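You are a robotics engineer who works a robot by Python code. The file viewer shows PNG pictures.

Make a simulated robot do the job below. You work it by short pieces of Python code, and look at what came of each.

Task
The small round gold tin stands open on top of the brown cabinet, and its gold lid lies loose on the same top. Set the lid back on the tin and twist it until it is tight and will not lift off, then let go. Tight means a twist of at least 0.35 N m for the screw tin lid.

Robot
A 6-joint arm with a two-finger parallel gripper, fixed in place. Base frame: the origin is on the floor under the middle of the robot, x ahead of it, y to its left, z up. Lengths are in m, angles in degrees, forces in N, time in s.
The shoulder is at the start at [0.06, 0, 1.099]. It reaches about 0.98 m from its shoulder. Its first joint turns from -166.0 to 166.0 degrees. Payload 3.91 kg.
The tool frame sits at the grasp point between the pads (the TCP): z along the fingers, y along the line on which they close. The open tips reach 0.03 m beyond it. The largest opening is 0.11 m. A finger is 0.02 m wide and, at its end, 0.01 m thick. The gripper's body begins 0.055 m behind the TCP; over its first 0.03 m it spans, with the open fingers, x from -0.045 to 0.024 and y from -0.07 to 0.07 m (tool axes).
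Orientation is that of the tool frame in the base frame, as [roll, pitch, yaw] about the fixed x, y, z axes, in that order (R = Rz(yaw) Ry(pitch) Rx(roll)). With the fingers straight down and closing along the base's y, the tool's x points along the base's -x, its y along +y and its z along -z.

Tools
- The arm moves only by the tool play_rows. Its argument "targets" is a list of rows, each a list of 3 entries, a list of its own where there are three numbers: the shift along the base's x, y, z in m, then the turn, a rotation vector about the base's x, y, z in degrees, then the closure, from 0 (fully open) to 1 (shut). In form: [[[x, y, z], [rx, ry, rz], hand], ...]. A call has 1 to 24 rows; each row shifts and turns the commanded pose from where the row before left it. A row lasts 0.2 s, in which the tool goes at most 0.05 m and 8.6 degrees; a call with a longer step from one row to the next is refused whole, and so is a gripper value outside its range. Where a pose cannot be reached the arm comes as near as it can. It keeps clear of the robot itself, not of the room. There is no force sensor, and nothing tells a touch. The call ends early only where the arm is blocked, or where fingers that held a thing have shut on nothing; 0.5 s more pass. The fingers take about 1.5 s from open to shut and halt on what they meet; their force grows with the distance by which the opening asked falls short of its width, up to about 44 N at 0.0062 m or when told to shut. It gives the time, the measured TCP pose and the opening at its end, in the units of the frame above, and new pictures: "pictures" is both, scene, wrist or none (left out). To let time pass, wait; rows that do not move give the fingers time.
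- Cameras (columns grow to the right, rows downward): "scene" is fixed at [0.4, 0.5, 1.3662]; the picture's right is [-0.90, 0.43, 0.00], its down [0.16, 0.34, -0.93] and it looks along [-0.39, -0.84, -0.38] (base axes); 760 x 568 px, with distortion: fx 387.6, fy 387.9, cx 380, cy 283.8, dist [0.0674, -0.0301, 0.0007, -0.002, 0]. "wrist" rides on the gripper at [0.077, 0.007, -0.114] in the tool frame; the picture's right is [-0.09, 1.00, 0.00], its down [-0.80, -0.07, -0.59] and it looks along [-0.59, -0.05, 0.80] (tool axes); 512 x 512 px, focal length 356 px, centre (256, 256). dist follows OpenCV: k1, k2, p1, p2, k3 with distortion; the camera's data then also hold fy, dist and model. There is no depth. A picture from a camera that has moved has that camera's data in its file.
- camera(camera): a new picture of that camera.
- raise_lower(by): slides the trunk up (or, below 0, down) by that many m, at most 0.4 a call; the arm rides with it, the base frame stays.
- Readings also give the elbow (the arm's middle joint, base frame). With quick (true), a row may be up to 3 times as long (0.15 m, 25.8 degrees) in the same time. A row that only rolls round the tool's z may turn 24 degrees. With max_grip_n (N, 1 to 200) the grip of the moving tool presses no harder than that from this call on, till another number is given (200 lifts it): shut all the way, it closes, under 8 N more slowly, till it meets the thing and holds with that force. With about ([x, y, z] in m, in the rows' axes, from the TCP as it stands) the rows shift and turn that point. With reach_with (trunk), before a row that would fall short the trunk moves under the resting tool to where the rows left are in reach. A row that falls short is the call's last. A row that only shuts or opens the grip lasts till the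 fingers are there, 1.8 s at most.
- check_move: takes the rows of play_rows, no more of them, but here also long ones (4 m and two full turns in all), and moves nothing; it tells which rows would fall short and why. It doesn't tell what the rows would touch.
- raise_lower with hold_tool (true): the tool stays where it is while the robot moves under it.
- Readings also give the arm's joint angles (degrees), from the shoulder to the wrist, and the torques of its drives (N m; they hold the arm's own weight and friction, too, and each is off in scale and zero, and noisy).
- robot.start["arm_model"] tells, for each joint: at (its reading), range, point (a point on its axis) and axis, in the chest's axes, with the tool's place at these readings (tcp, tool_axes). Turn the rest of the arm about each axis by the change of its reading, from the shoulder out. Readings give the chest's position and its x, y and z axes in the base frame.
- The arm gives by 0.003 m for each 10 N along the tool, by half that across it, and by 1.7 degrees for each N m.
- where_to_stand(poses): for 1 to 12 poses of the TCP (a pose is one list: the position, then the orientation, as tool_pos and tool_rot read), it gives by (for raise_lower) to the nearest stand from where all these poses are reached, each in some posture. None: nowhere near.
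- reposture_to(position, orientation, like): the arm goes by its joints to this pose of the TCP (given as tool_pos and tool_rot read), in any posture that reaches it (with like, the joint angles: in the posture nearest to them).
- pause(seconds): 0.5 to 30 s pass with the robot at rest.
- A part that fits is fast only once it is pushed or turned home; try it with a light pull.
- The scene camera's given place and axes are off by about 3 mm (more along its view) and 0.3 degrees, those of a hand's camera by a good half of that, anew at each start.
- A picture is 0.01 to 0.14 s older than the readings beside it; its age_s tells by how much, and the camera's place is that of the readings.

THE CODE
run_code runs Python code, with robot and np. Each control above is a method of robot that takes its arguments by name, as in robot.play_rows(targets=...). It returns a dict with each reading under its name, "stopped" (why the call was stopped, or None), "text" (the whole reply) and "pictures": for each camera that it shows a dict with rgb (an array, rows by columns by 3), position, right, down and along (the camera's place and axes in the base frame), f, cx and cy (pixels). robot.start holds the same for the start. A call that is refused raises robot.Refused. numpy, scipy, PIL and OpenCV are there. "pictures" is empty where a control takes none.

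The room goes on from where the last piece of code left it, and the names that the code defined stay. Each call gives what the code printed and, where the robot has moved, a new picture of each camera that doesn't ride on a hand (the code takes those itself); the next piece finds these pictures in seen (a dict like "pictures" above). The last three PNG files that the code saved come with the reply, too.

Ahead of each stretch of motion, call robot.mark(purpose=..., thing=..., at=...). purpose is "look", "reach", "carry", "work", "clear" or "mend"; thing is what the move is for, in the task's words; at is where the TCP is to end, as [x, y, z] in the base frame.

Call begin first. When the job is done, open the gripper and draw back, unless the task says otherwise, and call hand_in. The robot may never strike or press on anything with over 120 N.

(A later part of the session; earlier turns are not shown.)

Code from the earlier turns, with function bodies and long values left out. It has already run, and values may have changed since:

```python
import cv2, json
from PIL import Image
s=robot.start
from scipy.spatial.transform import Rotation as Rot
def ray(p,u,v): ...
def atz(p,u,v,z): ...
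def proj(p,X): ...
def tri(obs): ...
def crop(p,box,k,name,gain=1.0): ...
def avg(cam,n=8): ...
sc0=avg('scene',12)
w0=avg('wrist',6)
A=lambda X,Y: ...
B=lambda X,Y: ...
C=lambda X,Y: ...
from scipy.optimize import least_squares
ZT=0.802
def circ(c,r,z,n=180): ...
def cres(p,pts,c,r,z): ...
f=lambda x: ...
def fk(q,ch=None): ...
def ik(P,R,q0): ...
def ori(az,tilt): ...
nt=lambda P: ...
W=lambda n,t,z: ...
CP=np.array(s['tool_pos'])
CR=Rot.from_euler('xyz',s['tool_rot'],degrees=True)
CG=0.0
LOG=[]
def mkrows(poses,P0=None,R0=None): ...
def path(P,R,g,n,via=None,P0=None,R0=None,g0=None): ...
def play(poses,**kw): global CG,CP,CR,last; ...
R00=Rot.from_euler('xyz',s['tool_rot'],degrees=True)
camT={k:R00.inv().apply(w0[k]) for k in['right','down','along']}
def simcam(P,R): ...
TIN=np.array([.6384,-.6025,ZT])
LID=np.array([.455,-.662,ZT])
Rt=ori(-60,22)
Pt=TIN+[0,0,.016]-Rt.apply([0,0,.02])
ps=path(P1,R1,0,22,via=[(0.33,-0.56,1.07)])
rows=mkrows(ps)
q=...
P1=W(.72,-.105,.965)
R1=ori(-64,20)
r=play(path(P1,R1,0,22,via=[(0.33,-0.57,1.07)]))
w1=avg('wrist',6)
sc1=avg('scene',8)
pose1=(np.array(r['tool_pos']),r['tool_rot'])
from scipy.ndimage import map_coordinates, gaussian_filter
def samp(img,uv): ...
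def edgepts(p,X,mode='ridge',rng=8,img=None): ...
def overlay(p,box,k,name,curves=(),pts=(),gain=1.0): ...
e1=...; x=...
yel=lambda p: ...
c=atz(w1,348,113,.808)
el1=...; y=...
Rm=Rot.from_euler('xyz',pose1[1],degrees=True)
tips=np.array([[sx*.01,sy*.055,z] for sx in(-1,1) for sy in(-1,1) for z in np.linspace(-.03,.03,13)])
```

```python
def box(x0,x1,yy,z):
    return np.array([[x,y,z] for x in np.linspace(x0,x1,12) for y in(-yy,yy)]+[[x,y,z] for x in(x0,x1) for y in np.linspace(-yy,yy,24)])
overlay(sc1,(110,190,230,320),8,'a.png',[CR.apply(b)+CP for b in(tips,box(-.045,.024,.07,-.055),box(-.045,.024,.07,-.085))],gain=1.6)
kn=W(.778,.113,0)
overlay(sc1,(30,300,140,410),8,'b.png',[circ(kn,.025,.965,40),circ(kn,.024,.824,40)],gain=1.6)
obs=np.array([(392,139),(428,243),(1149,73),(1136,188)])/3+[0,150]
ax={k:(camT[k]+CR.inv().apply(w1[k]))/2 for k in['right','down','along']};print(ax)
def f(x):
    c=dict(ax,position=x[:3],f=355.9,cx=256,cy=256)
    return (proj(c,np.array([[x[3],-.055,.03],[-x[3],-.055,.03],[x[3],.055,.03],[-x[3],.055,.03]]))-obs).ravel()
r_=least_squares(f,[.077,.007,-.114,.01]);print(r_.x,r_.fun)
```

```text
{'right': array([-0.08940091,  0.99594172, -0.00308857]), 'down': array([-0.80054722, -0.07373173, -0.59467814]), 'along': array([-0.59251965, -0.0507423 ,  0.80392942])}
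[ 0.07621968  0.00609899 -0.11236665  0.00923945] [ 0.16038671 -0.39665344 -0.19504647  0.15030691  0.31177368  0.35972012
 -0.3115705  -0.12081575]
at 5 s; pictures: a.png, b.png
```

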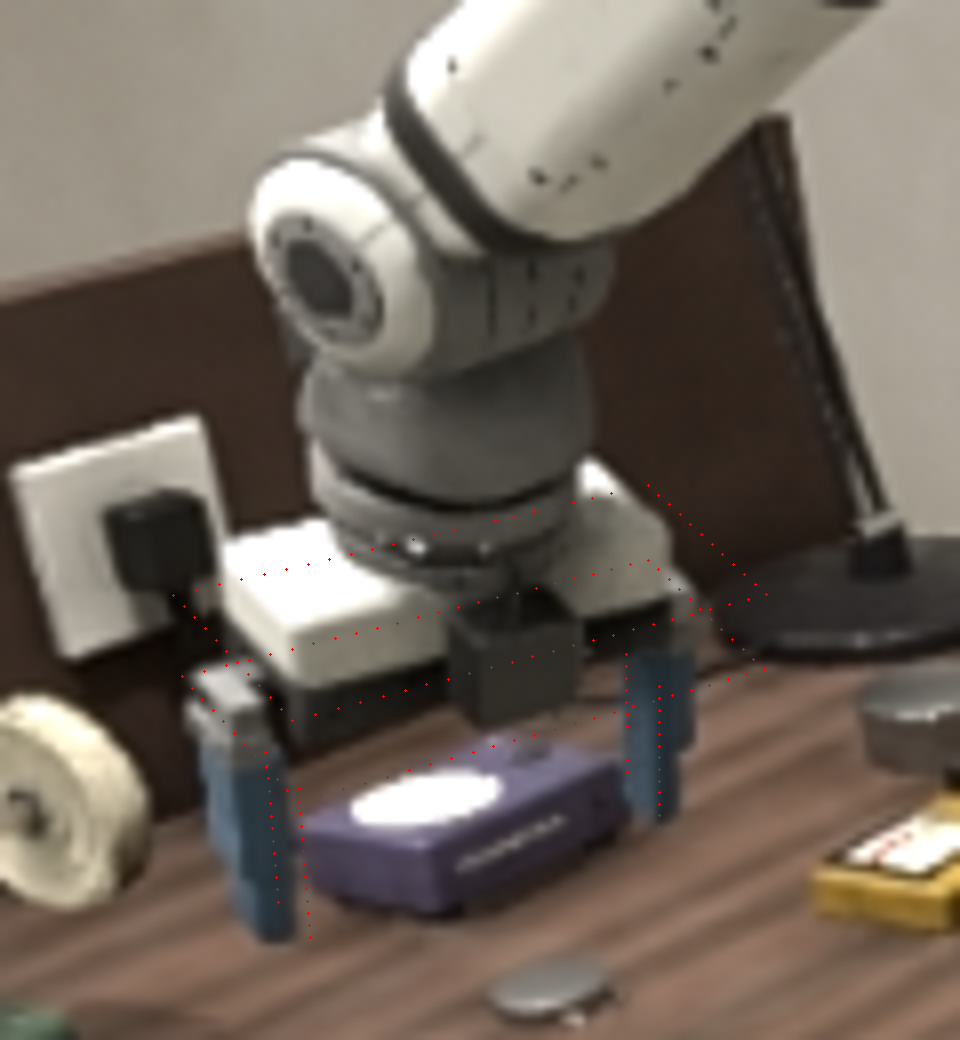

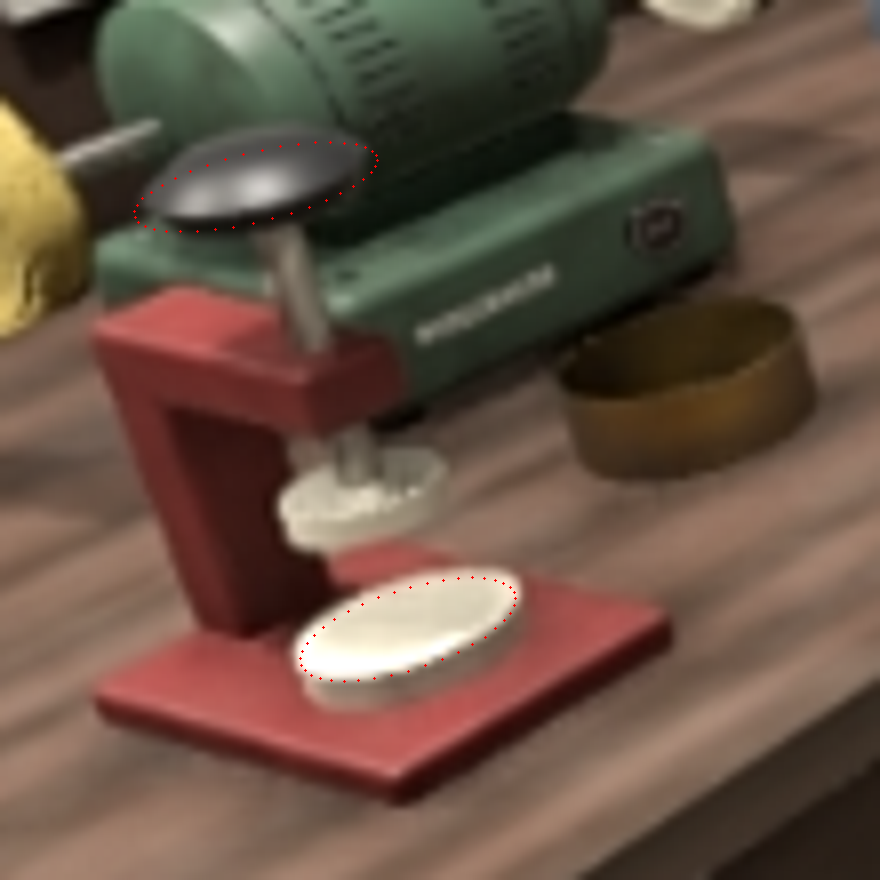

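```python
TIN=np.array([.635,-.6055,ZT])
Rt=ori(-60,22);Pt=TIN+[0,0,.018]-Rt.apply([0,0,.02])
P2=Pt-Rt.apply([0,0,.05])
r=play(path(P2,Rt,0.1,9,via=[(0.595,-0.57,0.945)],g0=0))
w2=avg('wrist',6);sc2=avg('scene',8)
overlay(w2,(0,0,512,512),2,'a.png',[circ(TIN,.032,.8315,60)])
```

```text
t 6.8 stopped None pos [0.6214, -0.5835, 0.8845] err mm [-0.5 -0.7 -0.4] roterr [-0.09 -0.05  0.  ] open 0.0989
  q [44.6, 69.0, 0.0, 47.6, -8.5, 42.4, -159.3] tau [-1.52, -43.45, -1.3, -8.34, -0.31, -0.52, -0.13] chest [0.0008, -0.0009, 1.0989]
at 7 s; pictures: scene, a.png
```

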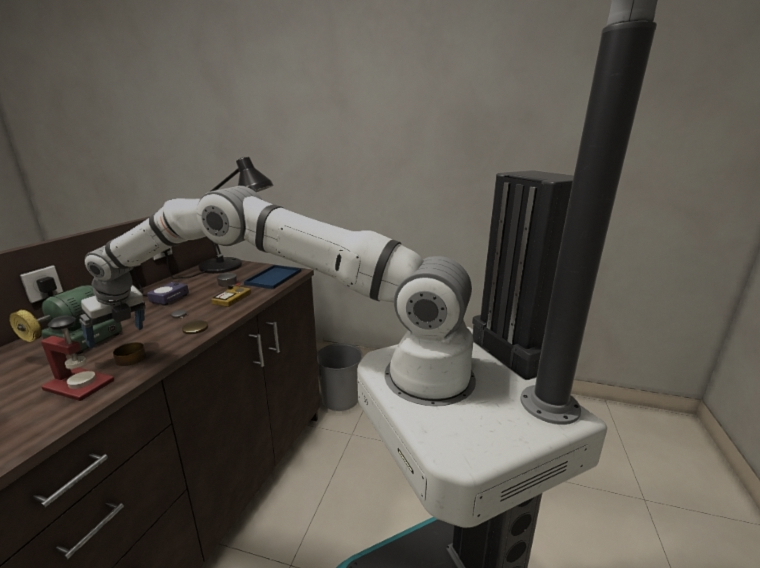

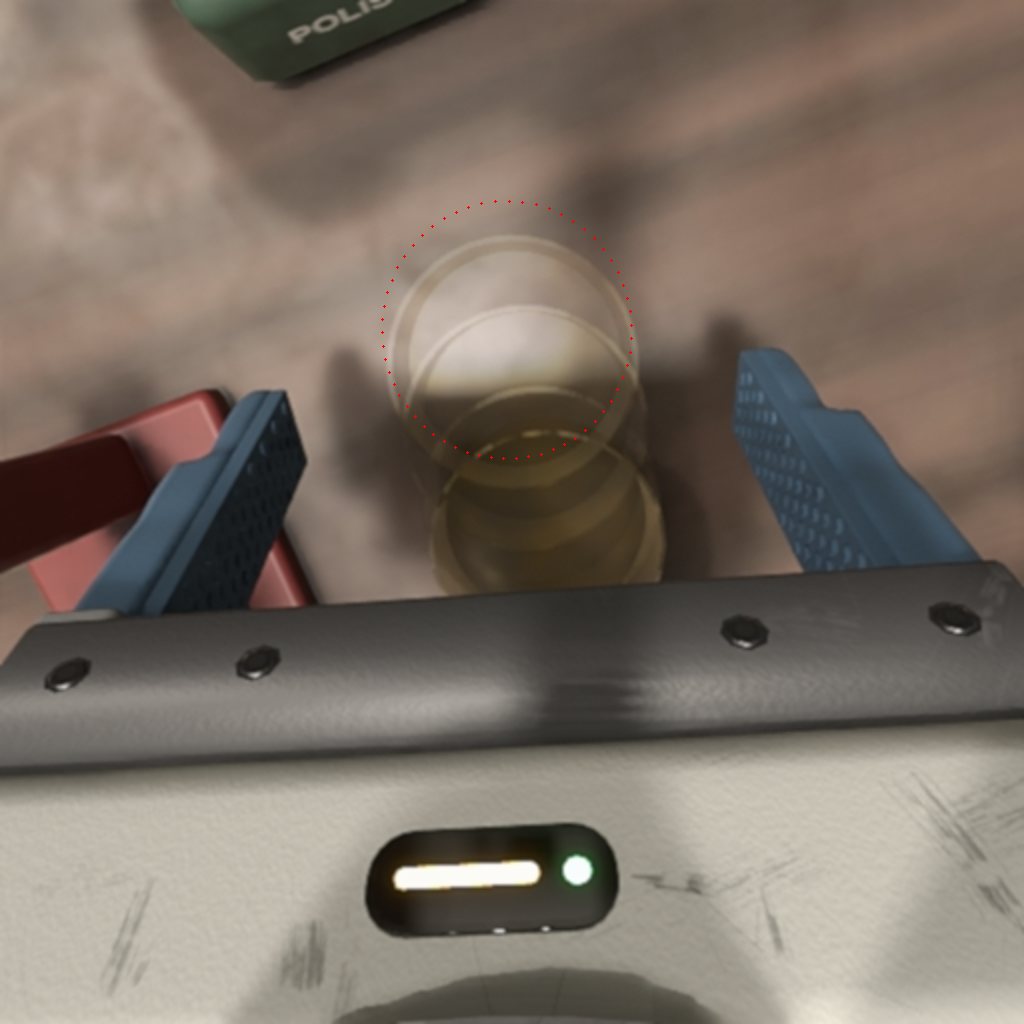

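```python
CAMP=np.array([.0765,.0062,-.1128])
def fixcam(p,P=None,R=None):
    P=CP if P is None else P;R=CR if R is None else R
    q=dict(p);q['raw']={k:p[k] for k in['right','down','along','position']}
    for k in ax:q[k]=R.apply(ax[k])
    q['position']=P+R.apply(CAMP);q['P']=P.copy();q['R']=R;return q
wa=robot.camera(camera='wrist')['pictures']['wrist']
w2=fixcam(avg('wrist',6));sc2=avg('scene',8)
wb=robot.camera(camera='wrist')['pictures']['wrist']
print(np.abs(gaussian_filter((wa['rgb'].astype(float)-wb['rgb']).mean(2),2)).max())
print(w2['raw']['position']-w2['position'])
crop(w2,(0,0,512,330),3,'a.png',1.5)
crop(sc2,(30,280,230,410),7,'b.png',1.8)
```

```text
18.497361908907582
[-2.05638230e-03  2.30436087e-05  1.25338699e-03]
at 7 s; pictures: a.png, b.png
```

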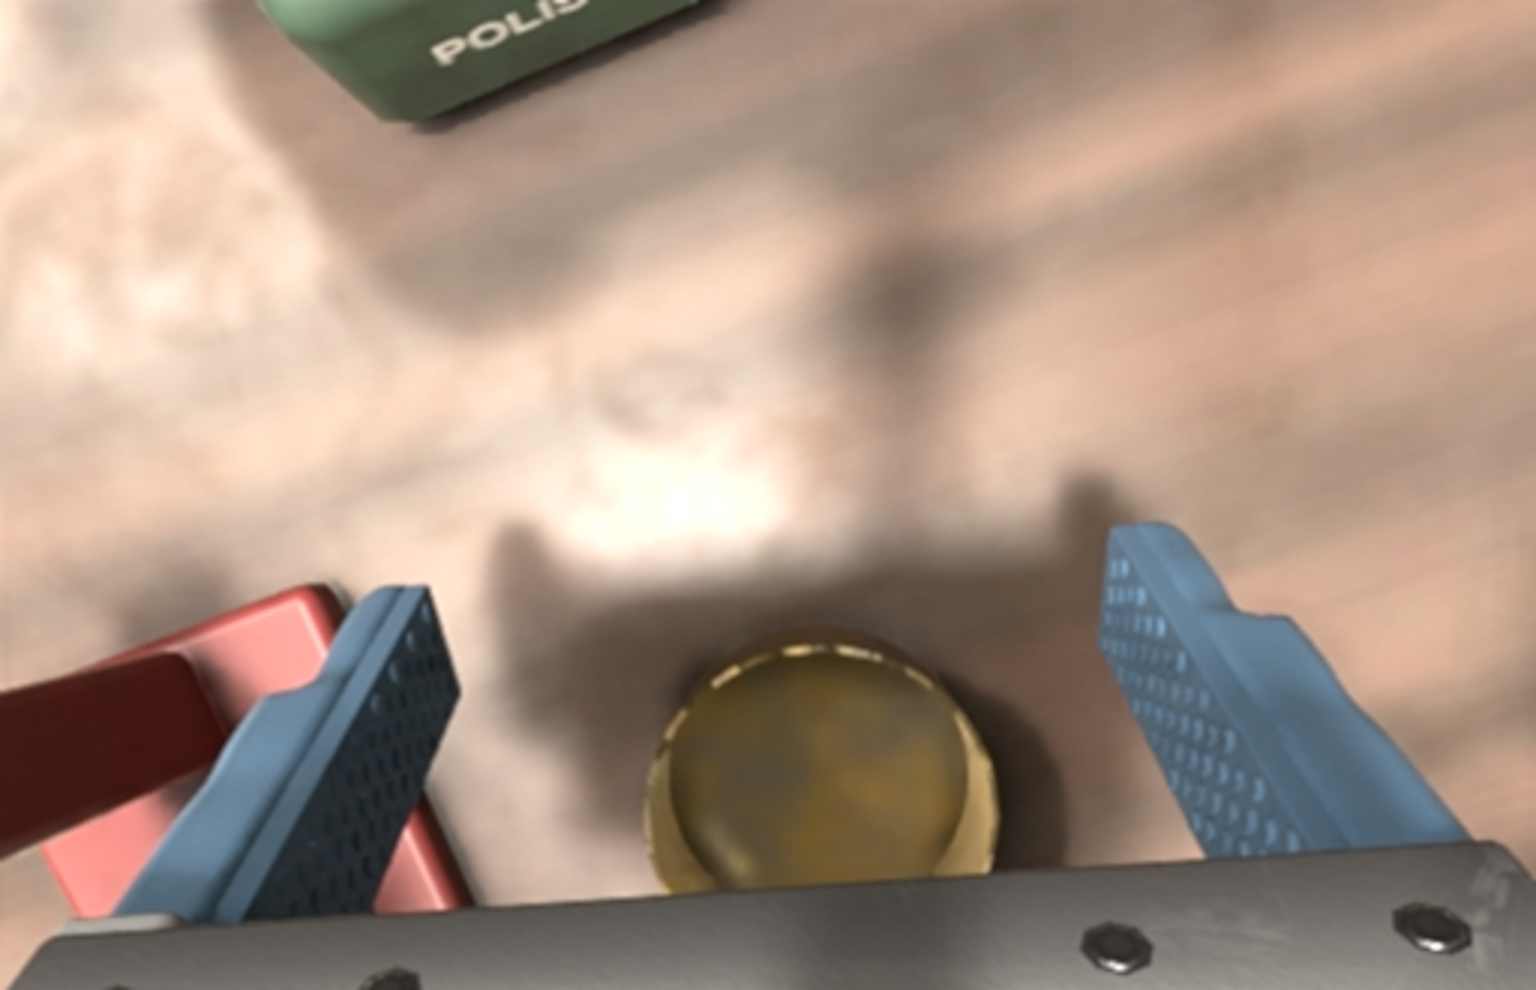

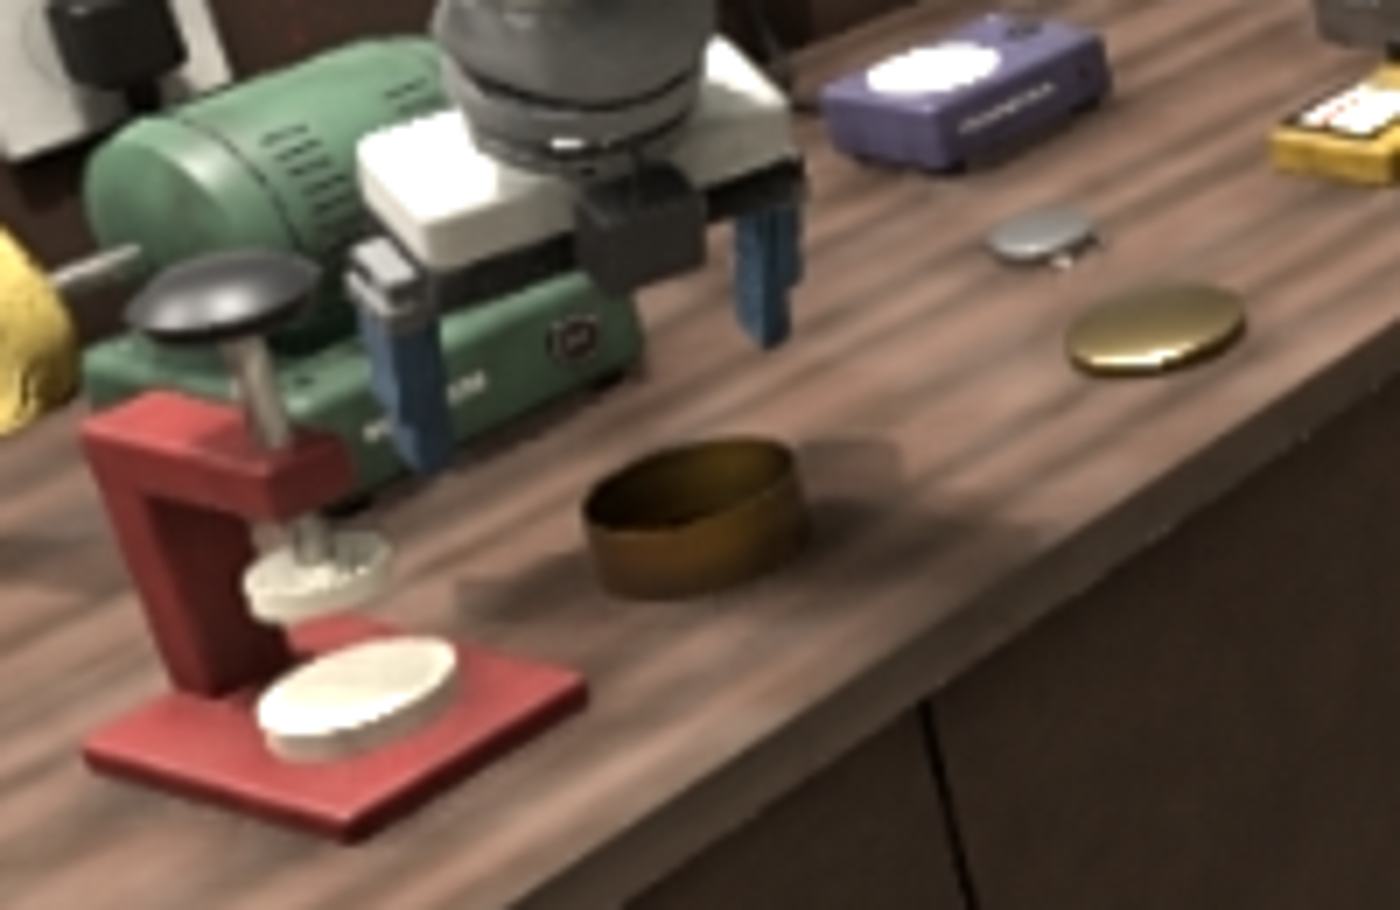

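```python
w1f=fixcam(w1,P1,R1)
pts=np.array([(650,850),(647,800),(665,740),(725,678),(800,650),(870,655),(925,680),(970,730),(996,800),(995,850)])/3
x=least_squares(lambda x:cres(w2,pts,x[:2],x[2],.8315),[.6,-.55,.032]).x;print('tin w2',x,nt(x),np.linalg.norm(x[:2]-[.06,0]))
x1=least_squares(lambda x:cres(w1f,e1,x[:2],x[2],.8315),[.635,-.605,.032]).x;print('tin w1',x1)
y=least_squares(lambda x:cres(w1f,el1,x[:2],x[2],.807),y,loss='soft_l1',f_scale=.3).x;print('lid w1',y,np.linalg.norm(y[:2]-[.06,0]))
# top-down rectified views for the height of the top
def rect(p,z,x0=.52,x1=.78,y0=-.74,y1=-.46,st=.0005):
    X,Y=np.meshgrid(np.arange(x0,x1,st),np.arange(y1,y0,-st))
    uv=proj(p,np.stack([X.ravel(),Y.ravel(),np.full(X.size,z)],1)).reshape(X.shape+(2,)).astype(np.float32)-.5
    return cv2.remap(p['rgb'].astype(np.float32),uv[...,0],uv[...,1],cv2.INTER_CUBIC)
Image.fromarray(np.clip(np.hstack([rect(w1f,ZT),rect(w2,ZT)])*1.3,0,255).astype(np.uint8)).save('a.png')
crop(sc2,(106,336,152,372),24,'b.png',2.5)
```

```text
tin w2 [ 0.60220619 -0.55901025  0.03205634] [ 0.7787 -0.0083] 0.7787682660191834
tin w1 [ 0.63548372 -0.60541477  0.03209091]
lid w1 [ 0.45331496 -0.6633443   0.03463823] 0.7711824099307726
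at 7 s; pictures: a.png, b.png
```

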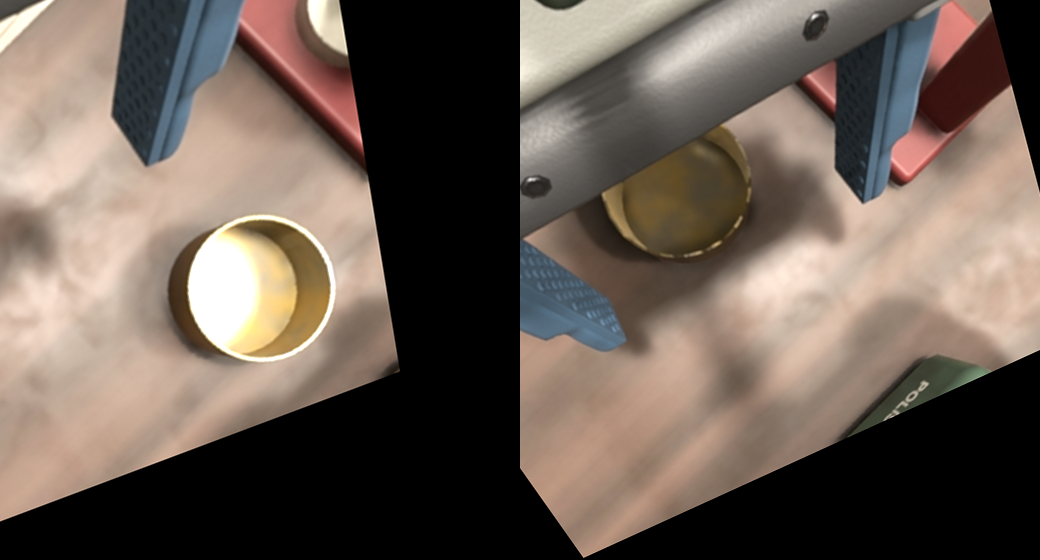

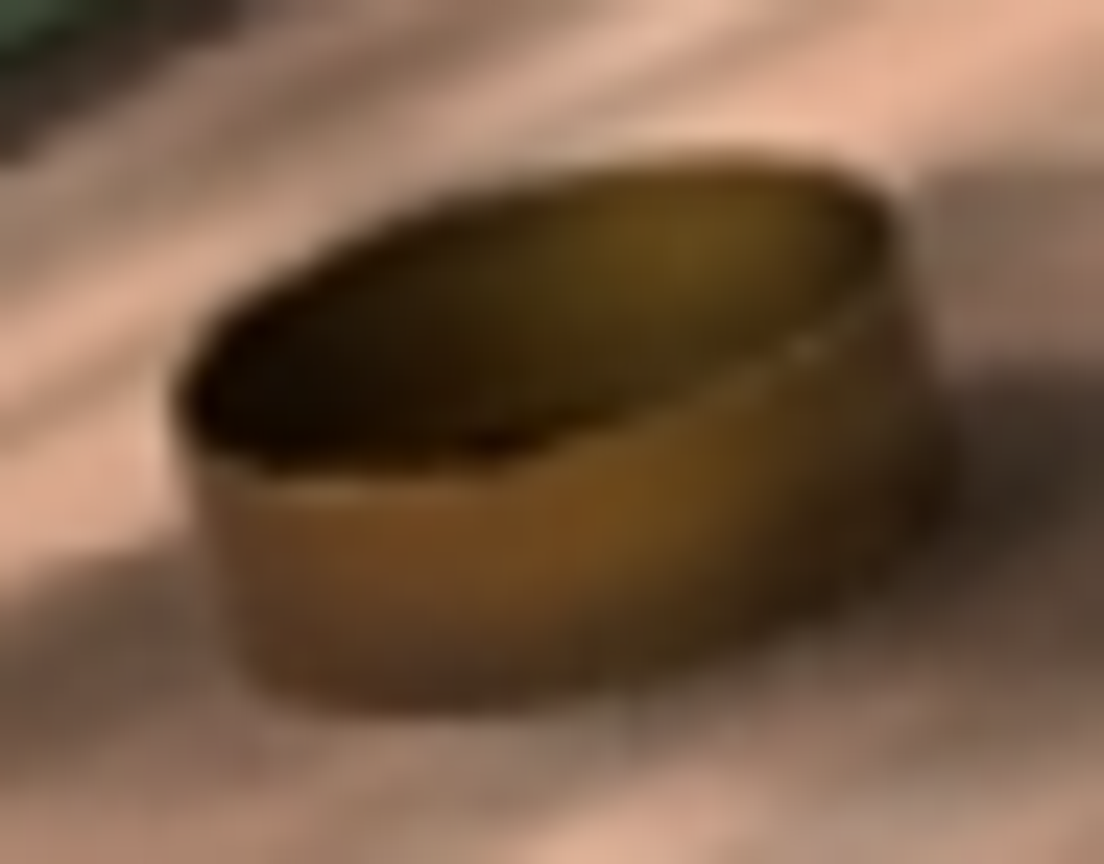

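```python
crop(sc0,(305,160,385,255),10,'a.png',1.6)
o,d=ray(sc0,369,184.5);X=o+d*(-0.561-o[1])/d[1];print('cam outer',R00.inv().apply(X-np.array(s['tool_pos'])))
TIN=np.array([.6022,-.559,ZT]);LID=np.array([.4533,-.6633,ZT]);NEW=W(.750,-.041,ZT);print(NEW,np.linalg.norm(NEW-TIN))
for tilt in [0,1,2,3]:
    Rl=ori(-71,tilt);Pl=LID+[0,0,.001]-Rl.apply([0,0,.03])
    print(tilt,np.round(ik(Pl,Rl,[58,80,0,40,0,60,-160])[0],1),robot.check_move(targets=mkrows([(Pl+[0,0,.05],Rl,0.1),(Pl,Rl,0.1)]))['text'])
```

```text
cam outer [ 0.10163287  0.00627739 -0.12545557]
[ 0.55879543 -0.5615907   0.802     ] 0.04348181270664291
0 [  59.3   85.9    0.    17.9    0.    76.1 -168.3] every row is in reach
1 [  59.3   82.7    0.    24.7   -0.2   71.6 -168.2] every row is in reach
2 [  59.2   80.6    0.    29.    -0.4   68.4 -168. ] every row is in reach
3 [  59.1   79.     0.    32.5   -0.7   65.5 -167.9] every row is in reach
at 7 s; pictures: scene, a.png
```

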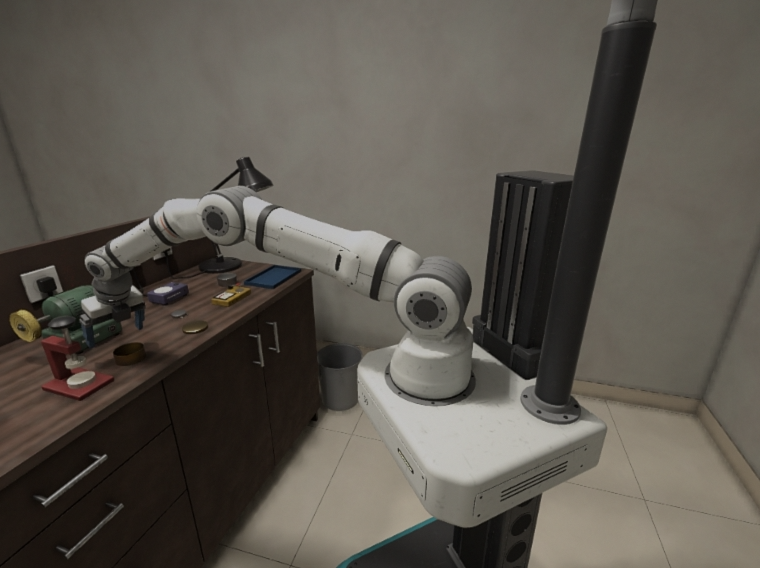

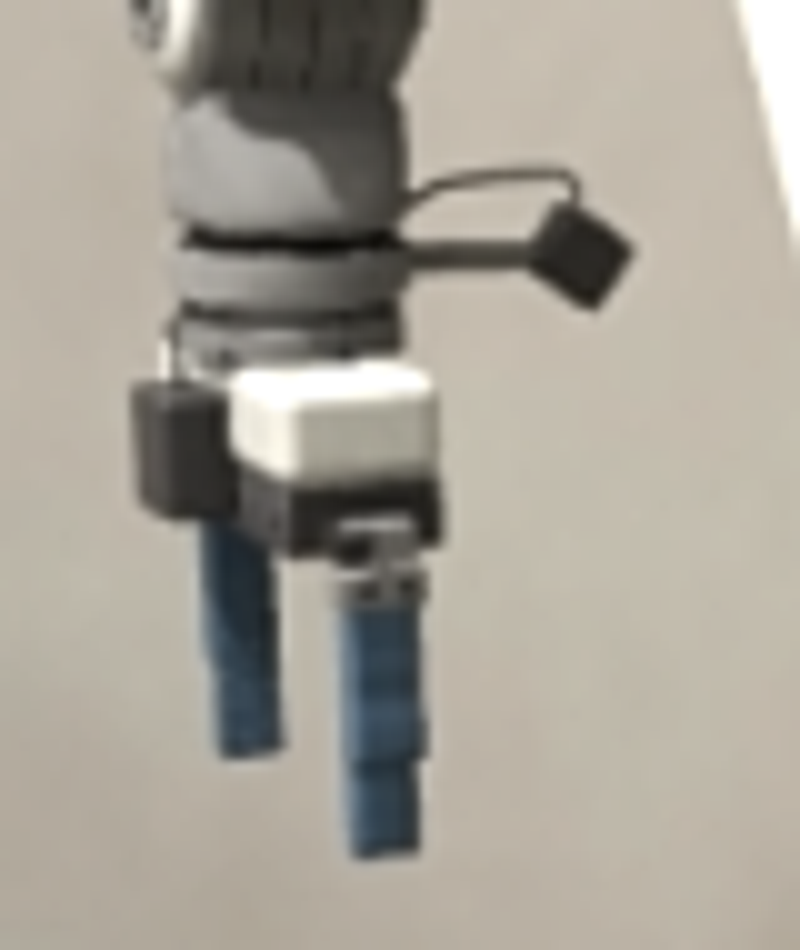

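```python
Rt=ori(-60,9);Pt=TIN+[0,0,.019]-Rt.apply([0,0,.02])
robot.mark(purpose='reach',thing='gold tin',at=[float(v) for v in Pt])
r=play(path(Pt,Rt,0.22,7,via=[Pt+[0.002,-0.002,.032]],g0=.1),max_grip_n=12)
w3=fixcam(avg('wrist',6));sc3=avg('scene',8)
overlay(w3,(0,50,512,330),3,'a.png',[circ(TIN,.032,.8315,60)],gain=1.5)
```

```text
t 9.0 stopped None pos [0.6007, -0.5571, 0.8389] err mm [ 0.1 -0.8 -1.9] roterr [-0.19  0.12 -0.13] open 0.0873
  q [45.2, 74.5, 0.0, 41.3, -3.1, 55.4, -163.5] tau [-1.55, -44.33, -1.28, -8.29, -0.1, -0.35, -0.24] chest [0.0007, -0.001, 1.0989]
at 9 s; pictures: scene, a.png
```

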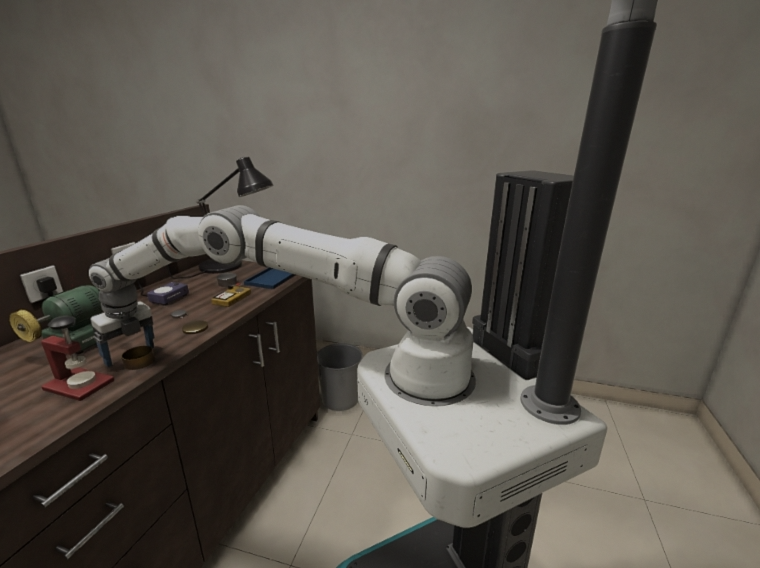

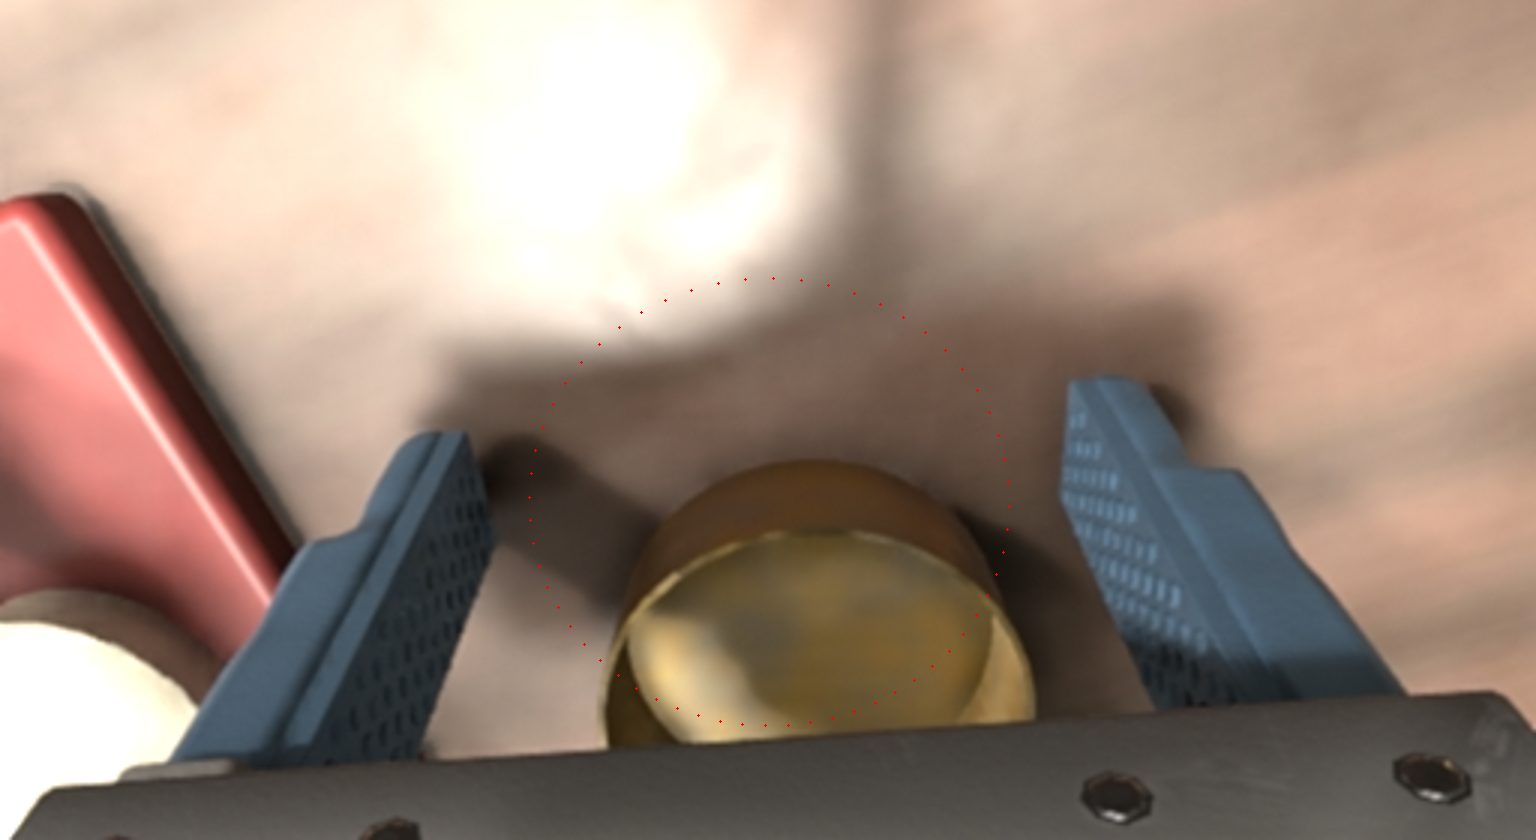

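```python
Pm=np.array(last['tool_pos'])
w3b=fixcam(avg('wrist',6));print(np.abs(gaussian_filter((w3b['rgb']-w3['rgb']).mean(2),2))[200:290,200:345].max())
print(w3['raw']['position']-w3['position'])
pts3=np.array([(604,700),(620,635),(675,577),(745,540),(810,531),(870,538),(950,572),(1005,622),(1033,690)])/3+[0,50]
bot3=np.array([(660,528),(720,481),(810,459),(890,473),(955,515)])/3+[0,50]
x=least_squares(lambda x:cres(w3,pts3,x[:2],x[2],.8315),[.58,-.53,.032]).x;print('tin w3',x,nt(x),np.linalg.norm(x[:2]-[.06,0]))
r_=least_squares(lambda x:np.r_[cres(w3,pts3,x[:2],.0321,x[2]),cres(w3,bot3,x[:2],.0325,x[3])],[.58,-.53,.83,.8]);print(r_.x,r_.fun.round(1))
print('to press axis',np.linalg.norm(x[:2]-W(.778,.108,0)[:2]))
crop(sc3,(30,280,230,410),7,'b.png',1.8)
overlay(w3,(0,50,512,330),3,'a.png',[circ(x,.032,.8315,60),circ(W(.778,.108,0),.025,.824,60)],gain=1.2)
```

```text
6.399436573830324
[ 0.00047753 -0.00065596  0.00036775]
tin w3 [ 0.58217828 -0.53227528  0.03183799] [ 0.7456 -0.0038] 0.7456454435318457
[ 0.58182484 -0.53165416  0.8304308   0.80189635] [-0.9  0.8  0.1  0.7  0.1 -0.5 -0.9  0.   0.6 -0.  -0.1 -0.   0.   0.1]
to press axis 0.1163480060896638
at 9 s; pictures: b.png, a.png
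```

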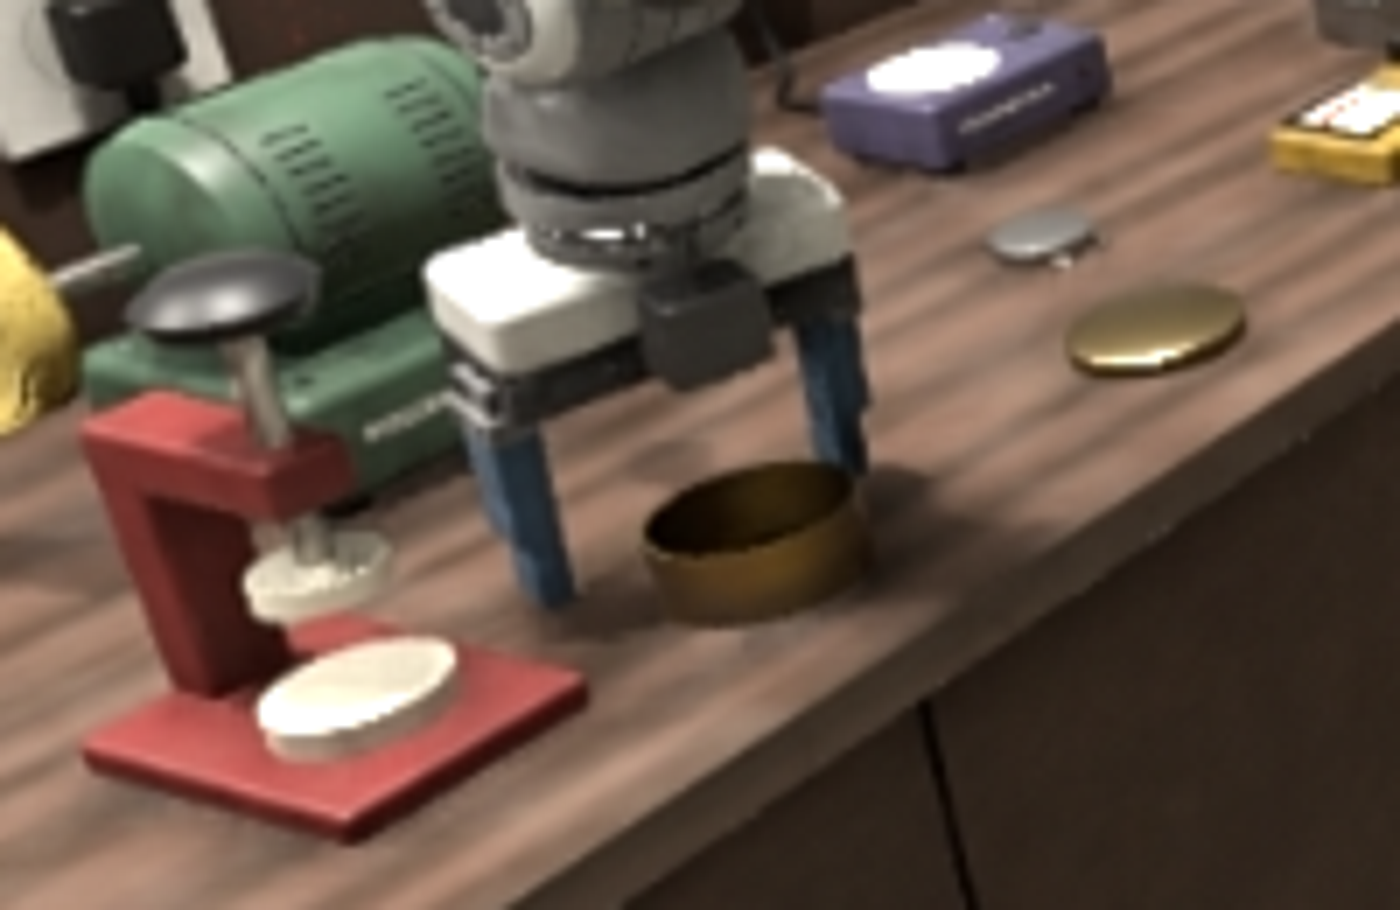

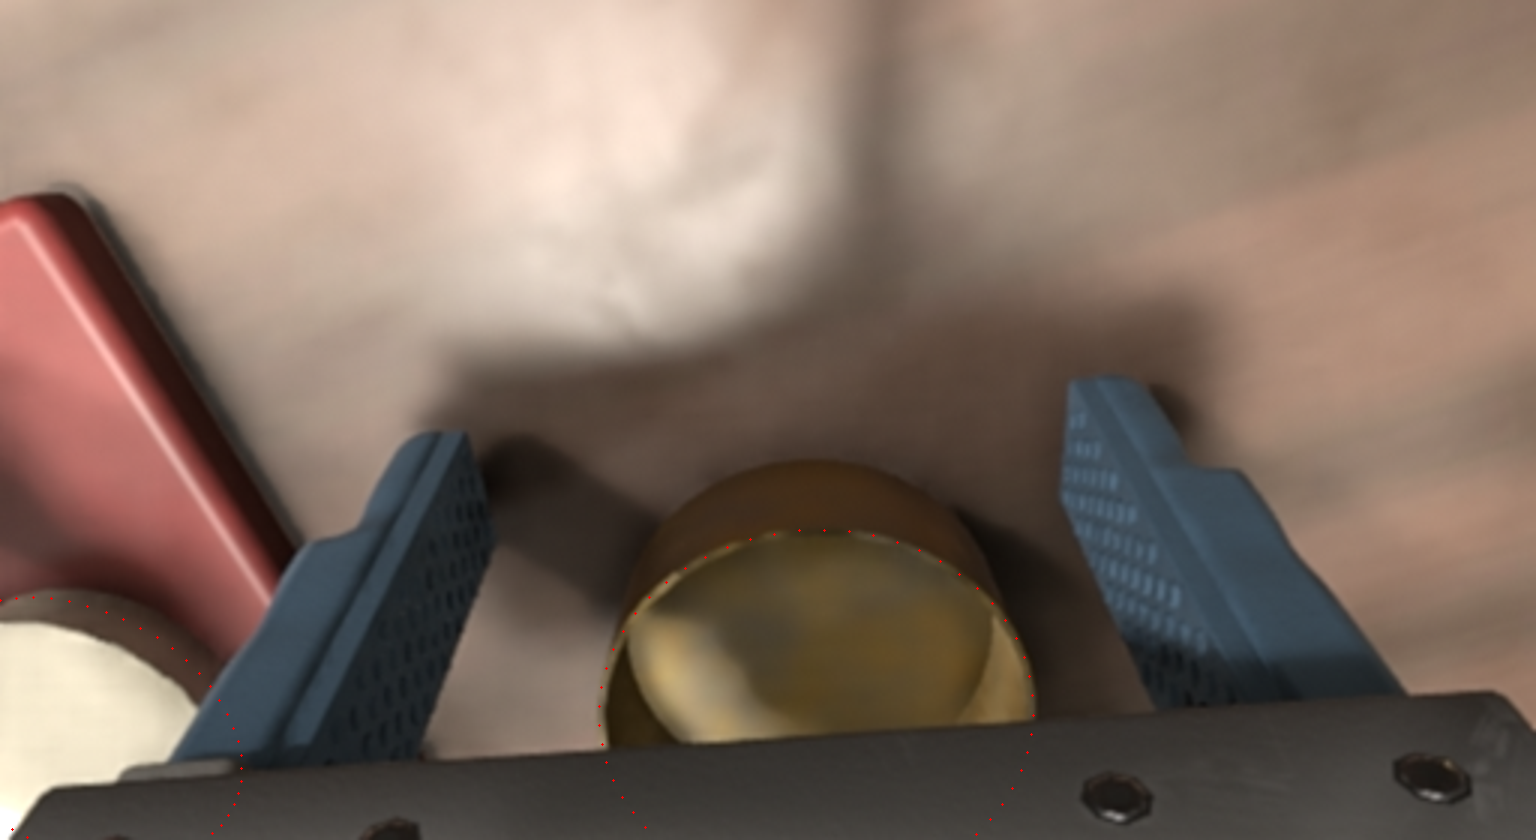

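```python
TIN=np.array([.582,-.532,ZT]);NEW=W(.745,-.046,ZT)
Rt=ori(-60,0);Pt=TIN+[0,0,.039]
robot.mark(purpose='reach',thing='gold tin',at=[float(v) for v in Pt])
r=play(path(Pt,Rt,0.27,5,g0=.22))
w4=fixcam(avg('wrist',6))
overlay(w4,(0,50,512,330),3,'a.png',[circ(TIN,.032,.8315,60)],gain=1.2)
```

```text
t 10.3 stopped None pos [0.5824, -0.5335, 0.8395] err mm [ 0.4 -1.5 -1.5] roterr [ 0.12  0.19 -0.1 ] open 0.0817
  q [45.6, 74.6, 0.0, 40.7, 0.1, 64.9, -165.5] tau [-1.33, -43.11, -0.95, -8.83, -0.02, 0.05, -0.2] chest [0.001, -0.0013, 1.0989]
at 10 s; pictures: scene, a.png
```

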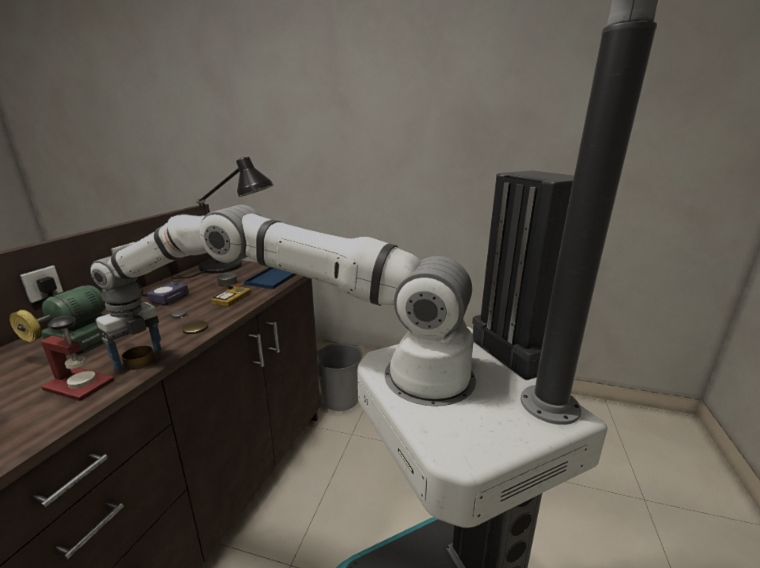

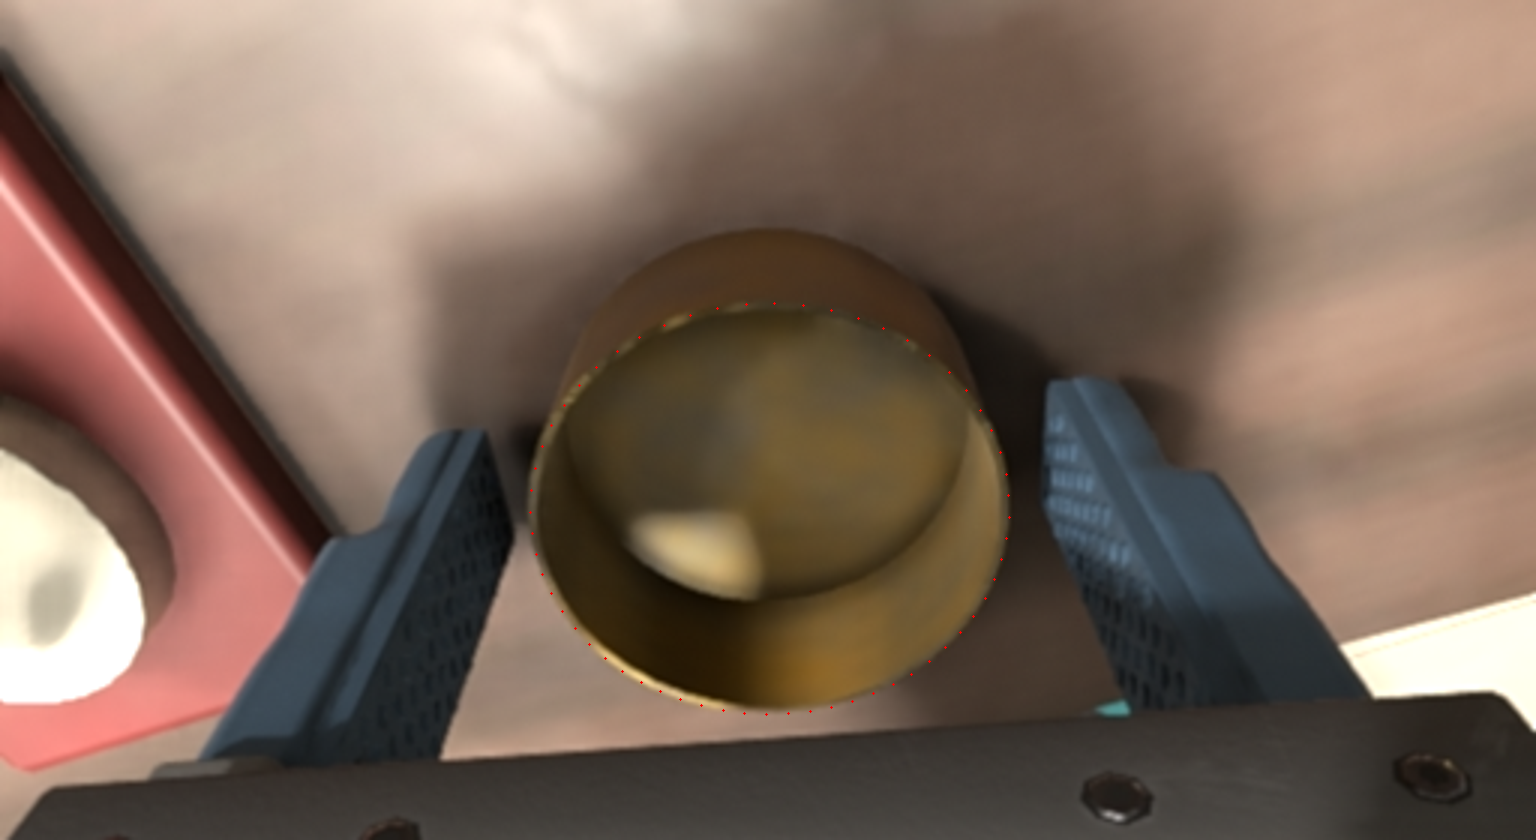

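```python
r=play([(CP,CR,1.0)],max_grip_n=12)
w5=fixcam(avg('wrist',6))
if 0.058<r['opening']<0.069:
    Pn=NEW+[0,0,.039]
    robot.mark(purpose='carry',thing='gold tin',at=[float(v) for v in Pn])
    r=play(path(Pn,ori(-62,0),1.0,7,via=[CP+[0,0,.010],Pn+[0,0,.010]]))
w6=fixcam(avg('wrist',6));sc6=avg('scene',8)
overlay(w6,(0,50,512,330),3,'a.png',[circ(NEW,.032,.8315,60)],gain=1.2)
```

```text
t 12.0 stopped None pos [0.5833, -0.5339, 0.8418] err mm [ 1.3 -1.9  0.8] roterr [ 0.12  0.19 -0.1 ] open 0.0652
  q [45.6, 74.6, 0.0, 40.4, 0.0, 65.2, -165.5] tau [-1.44, -41.79, -0.65, -8.04, -0.19, -0.03, -0.17] chest [0.0008, -0.0009, 1.0989]
t 13.7 stopped None pos [0.5526, -0.5626, 0.8414] err mm [ 0.9 -1.   0.4] roterr [0.18 0.09 0.2 ] open 0.0651
  q [48.8, 75.2, 0.0, 39.3, 0.1, 65.8, -167.0] tau [-1.27, -43.36, -1.55, -7.46, -0.4, -0.18, -0.13] chest [0.0007, -0.0009, 1.0989]
at 14 s; pictures: scene, a.png
```

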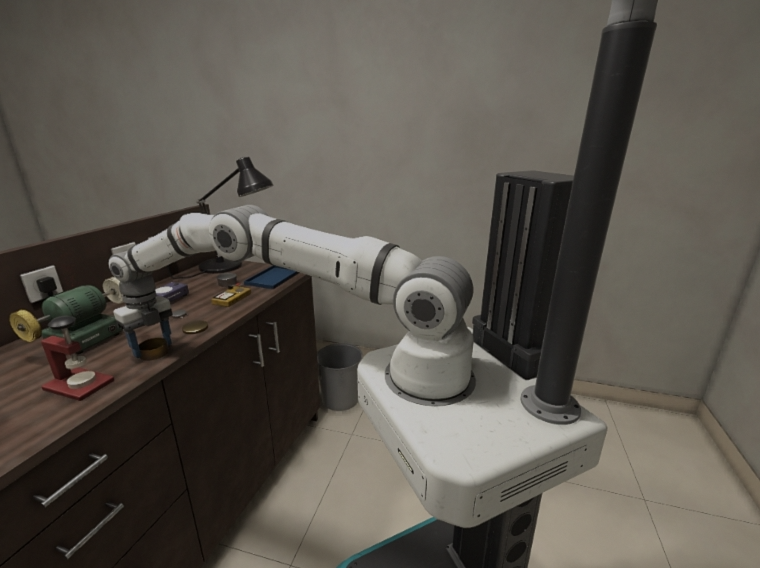

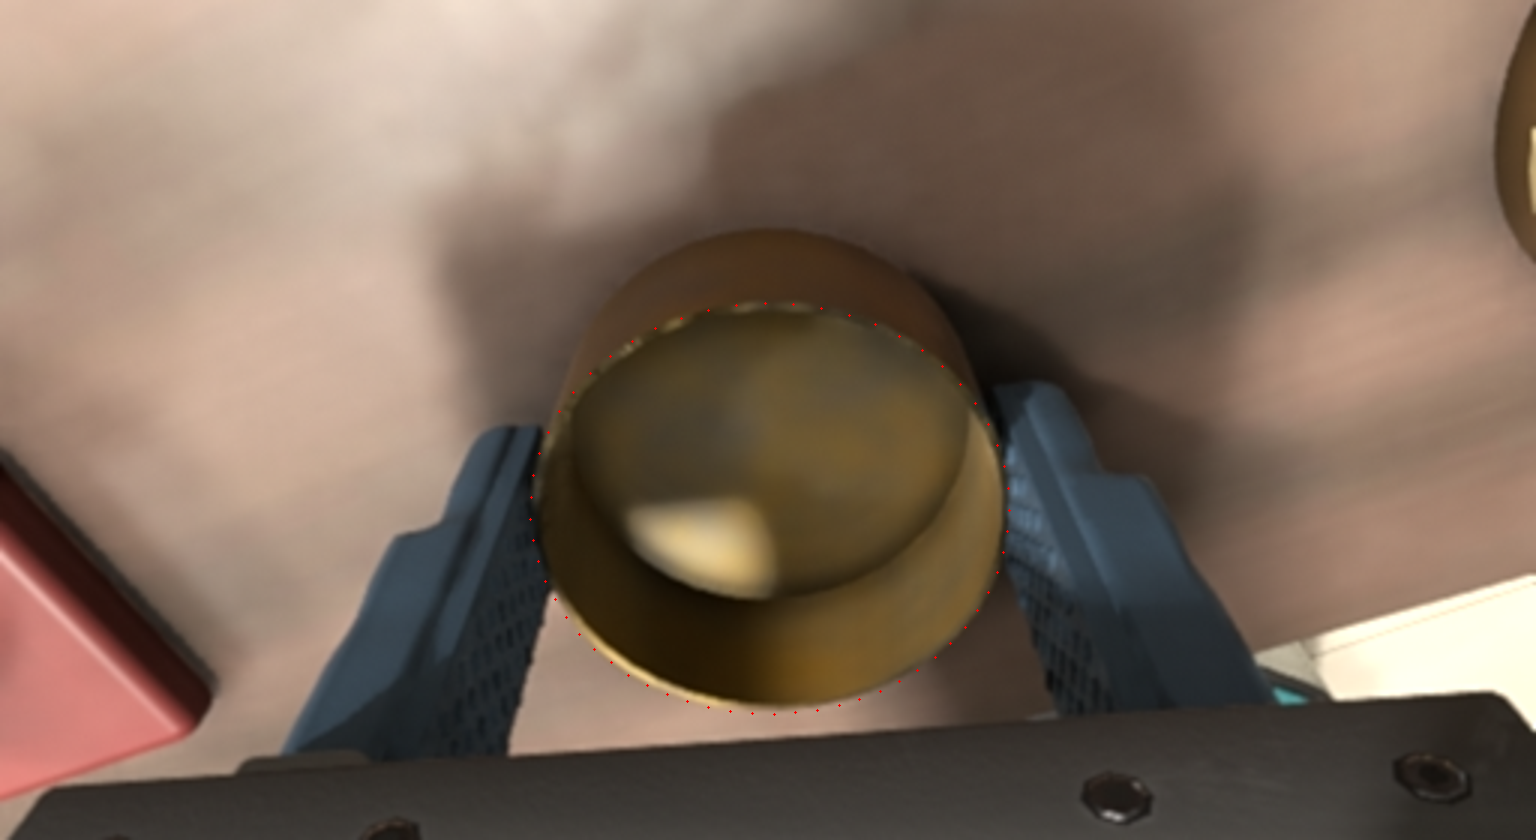

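```python
RT=.0328
def arc(c,r,z,a0,a1,n=40):
    t=np.radians(np.linspace(a0,a1,n));return np.stack([c[0]+r*np.cos(t),c[1]+r*np.sin(t),np.full(n,z)],1)
def edge_arc(p,c,r,z,a0,a1,mode,rng,img=None):
    e=edgepts(p,circ(c,r,z,180),mode,rng,img);a=np.arange(180)*2.
    return e[((a-a0)%360)<=(a1-a0)]
sat=lambda p:(p['rgb'][...,0].astype(float)+p['rgb'][...,1]-2*p['rgb'][...,2])/(p['rgb'].astype(float).sum(2)+10)
for p,c,az in[(w4,TIN,-60),(w5,TIN,-60),(w6,NEW,-62)]:
    x=np.r_[c[:2],.830,.801]
    for it in range(3):
        eb=edge_arc(p,x,RT,x[3],az-30,az+60,'rise',3,p['rgb'][...,2])
        er=np.r_[edge_arc(p,x,RT-.0005,x[2],az-20,az+60,'ridge',2.5),edge_arc(p,x,RT-.0005,x[2],az+125,az+175,'ridge',2.5)]
        eo=edge_arc(p,x,RT,x[2],az+215,az+290,'fall',2.5)
        r_=least_squares(lambda x:np.r_[cres(p,eb,x,RT,x[3]),cres(p,er,x,RT-.0005,x[2]),cres(p,eo,x,RT,x[2])],x,loss='soft_l1',f_scale=.3);x=r_.x
    print(x,x[:2]-p['P'][:2],r_.fun.std())
overlay(w6,(160,110,360,300),6,'a.png',[circ(x,RT,x[2],90),circ(x,RT,x[3],90)],[eb,er,eo],gain=2)
TINF=x.copy()
```

```text
[ 0.58138367 -0.53047264  0.82833794  0.79924689] [-0.00061633  0.00152736] 0.710771847251484
[ 0.58100305 -0.52986063  0.82697594  0.79693793] [-0.00099695  0.00213937] 0.9448868328384658
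[ 0.55083091 -0.55919816  0.82664732  0.79635186] [-0.00089353  0.00236046] 0.895918375958898
at 14 s; pictures: a.png
```

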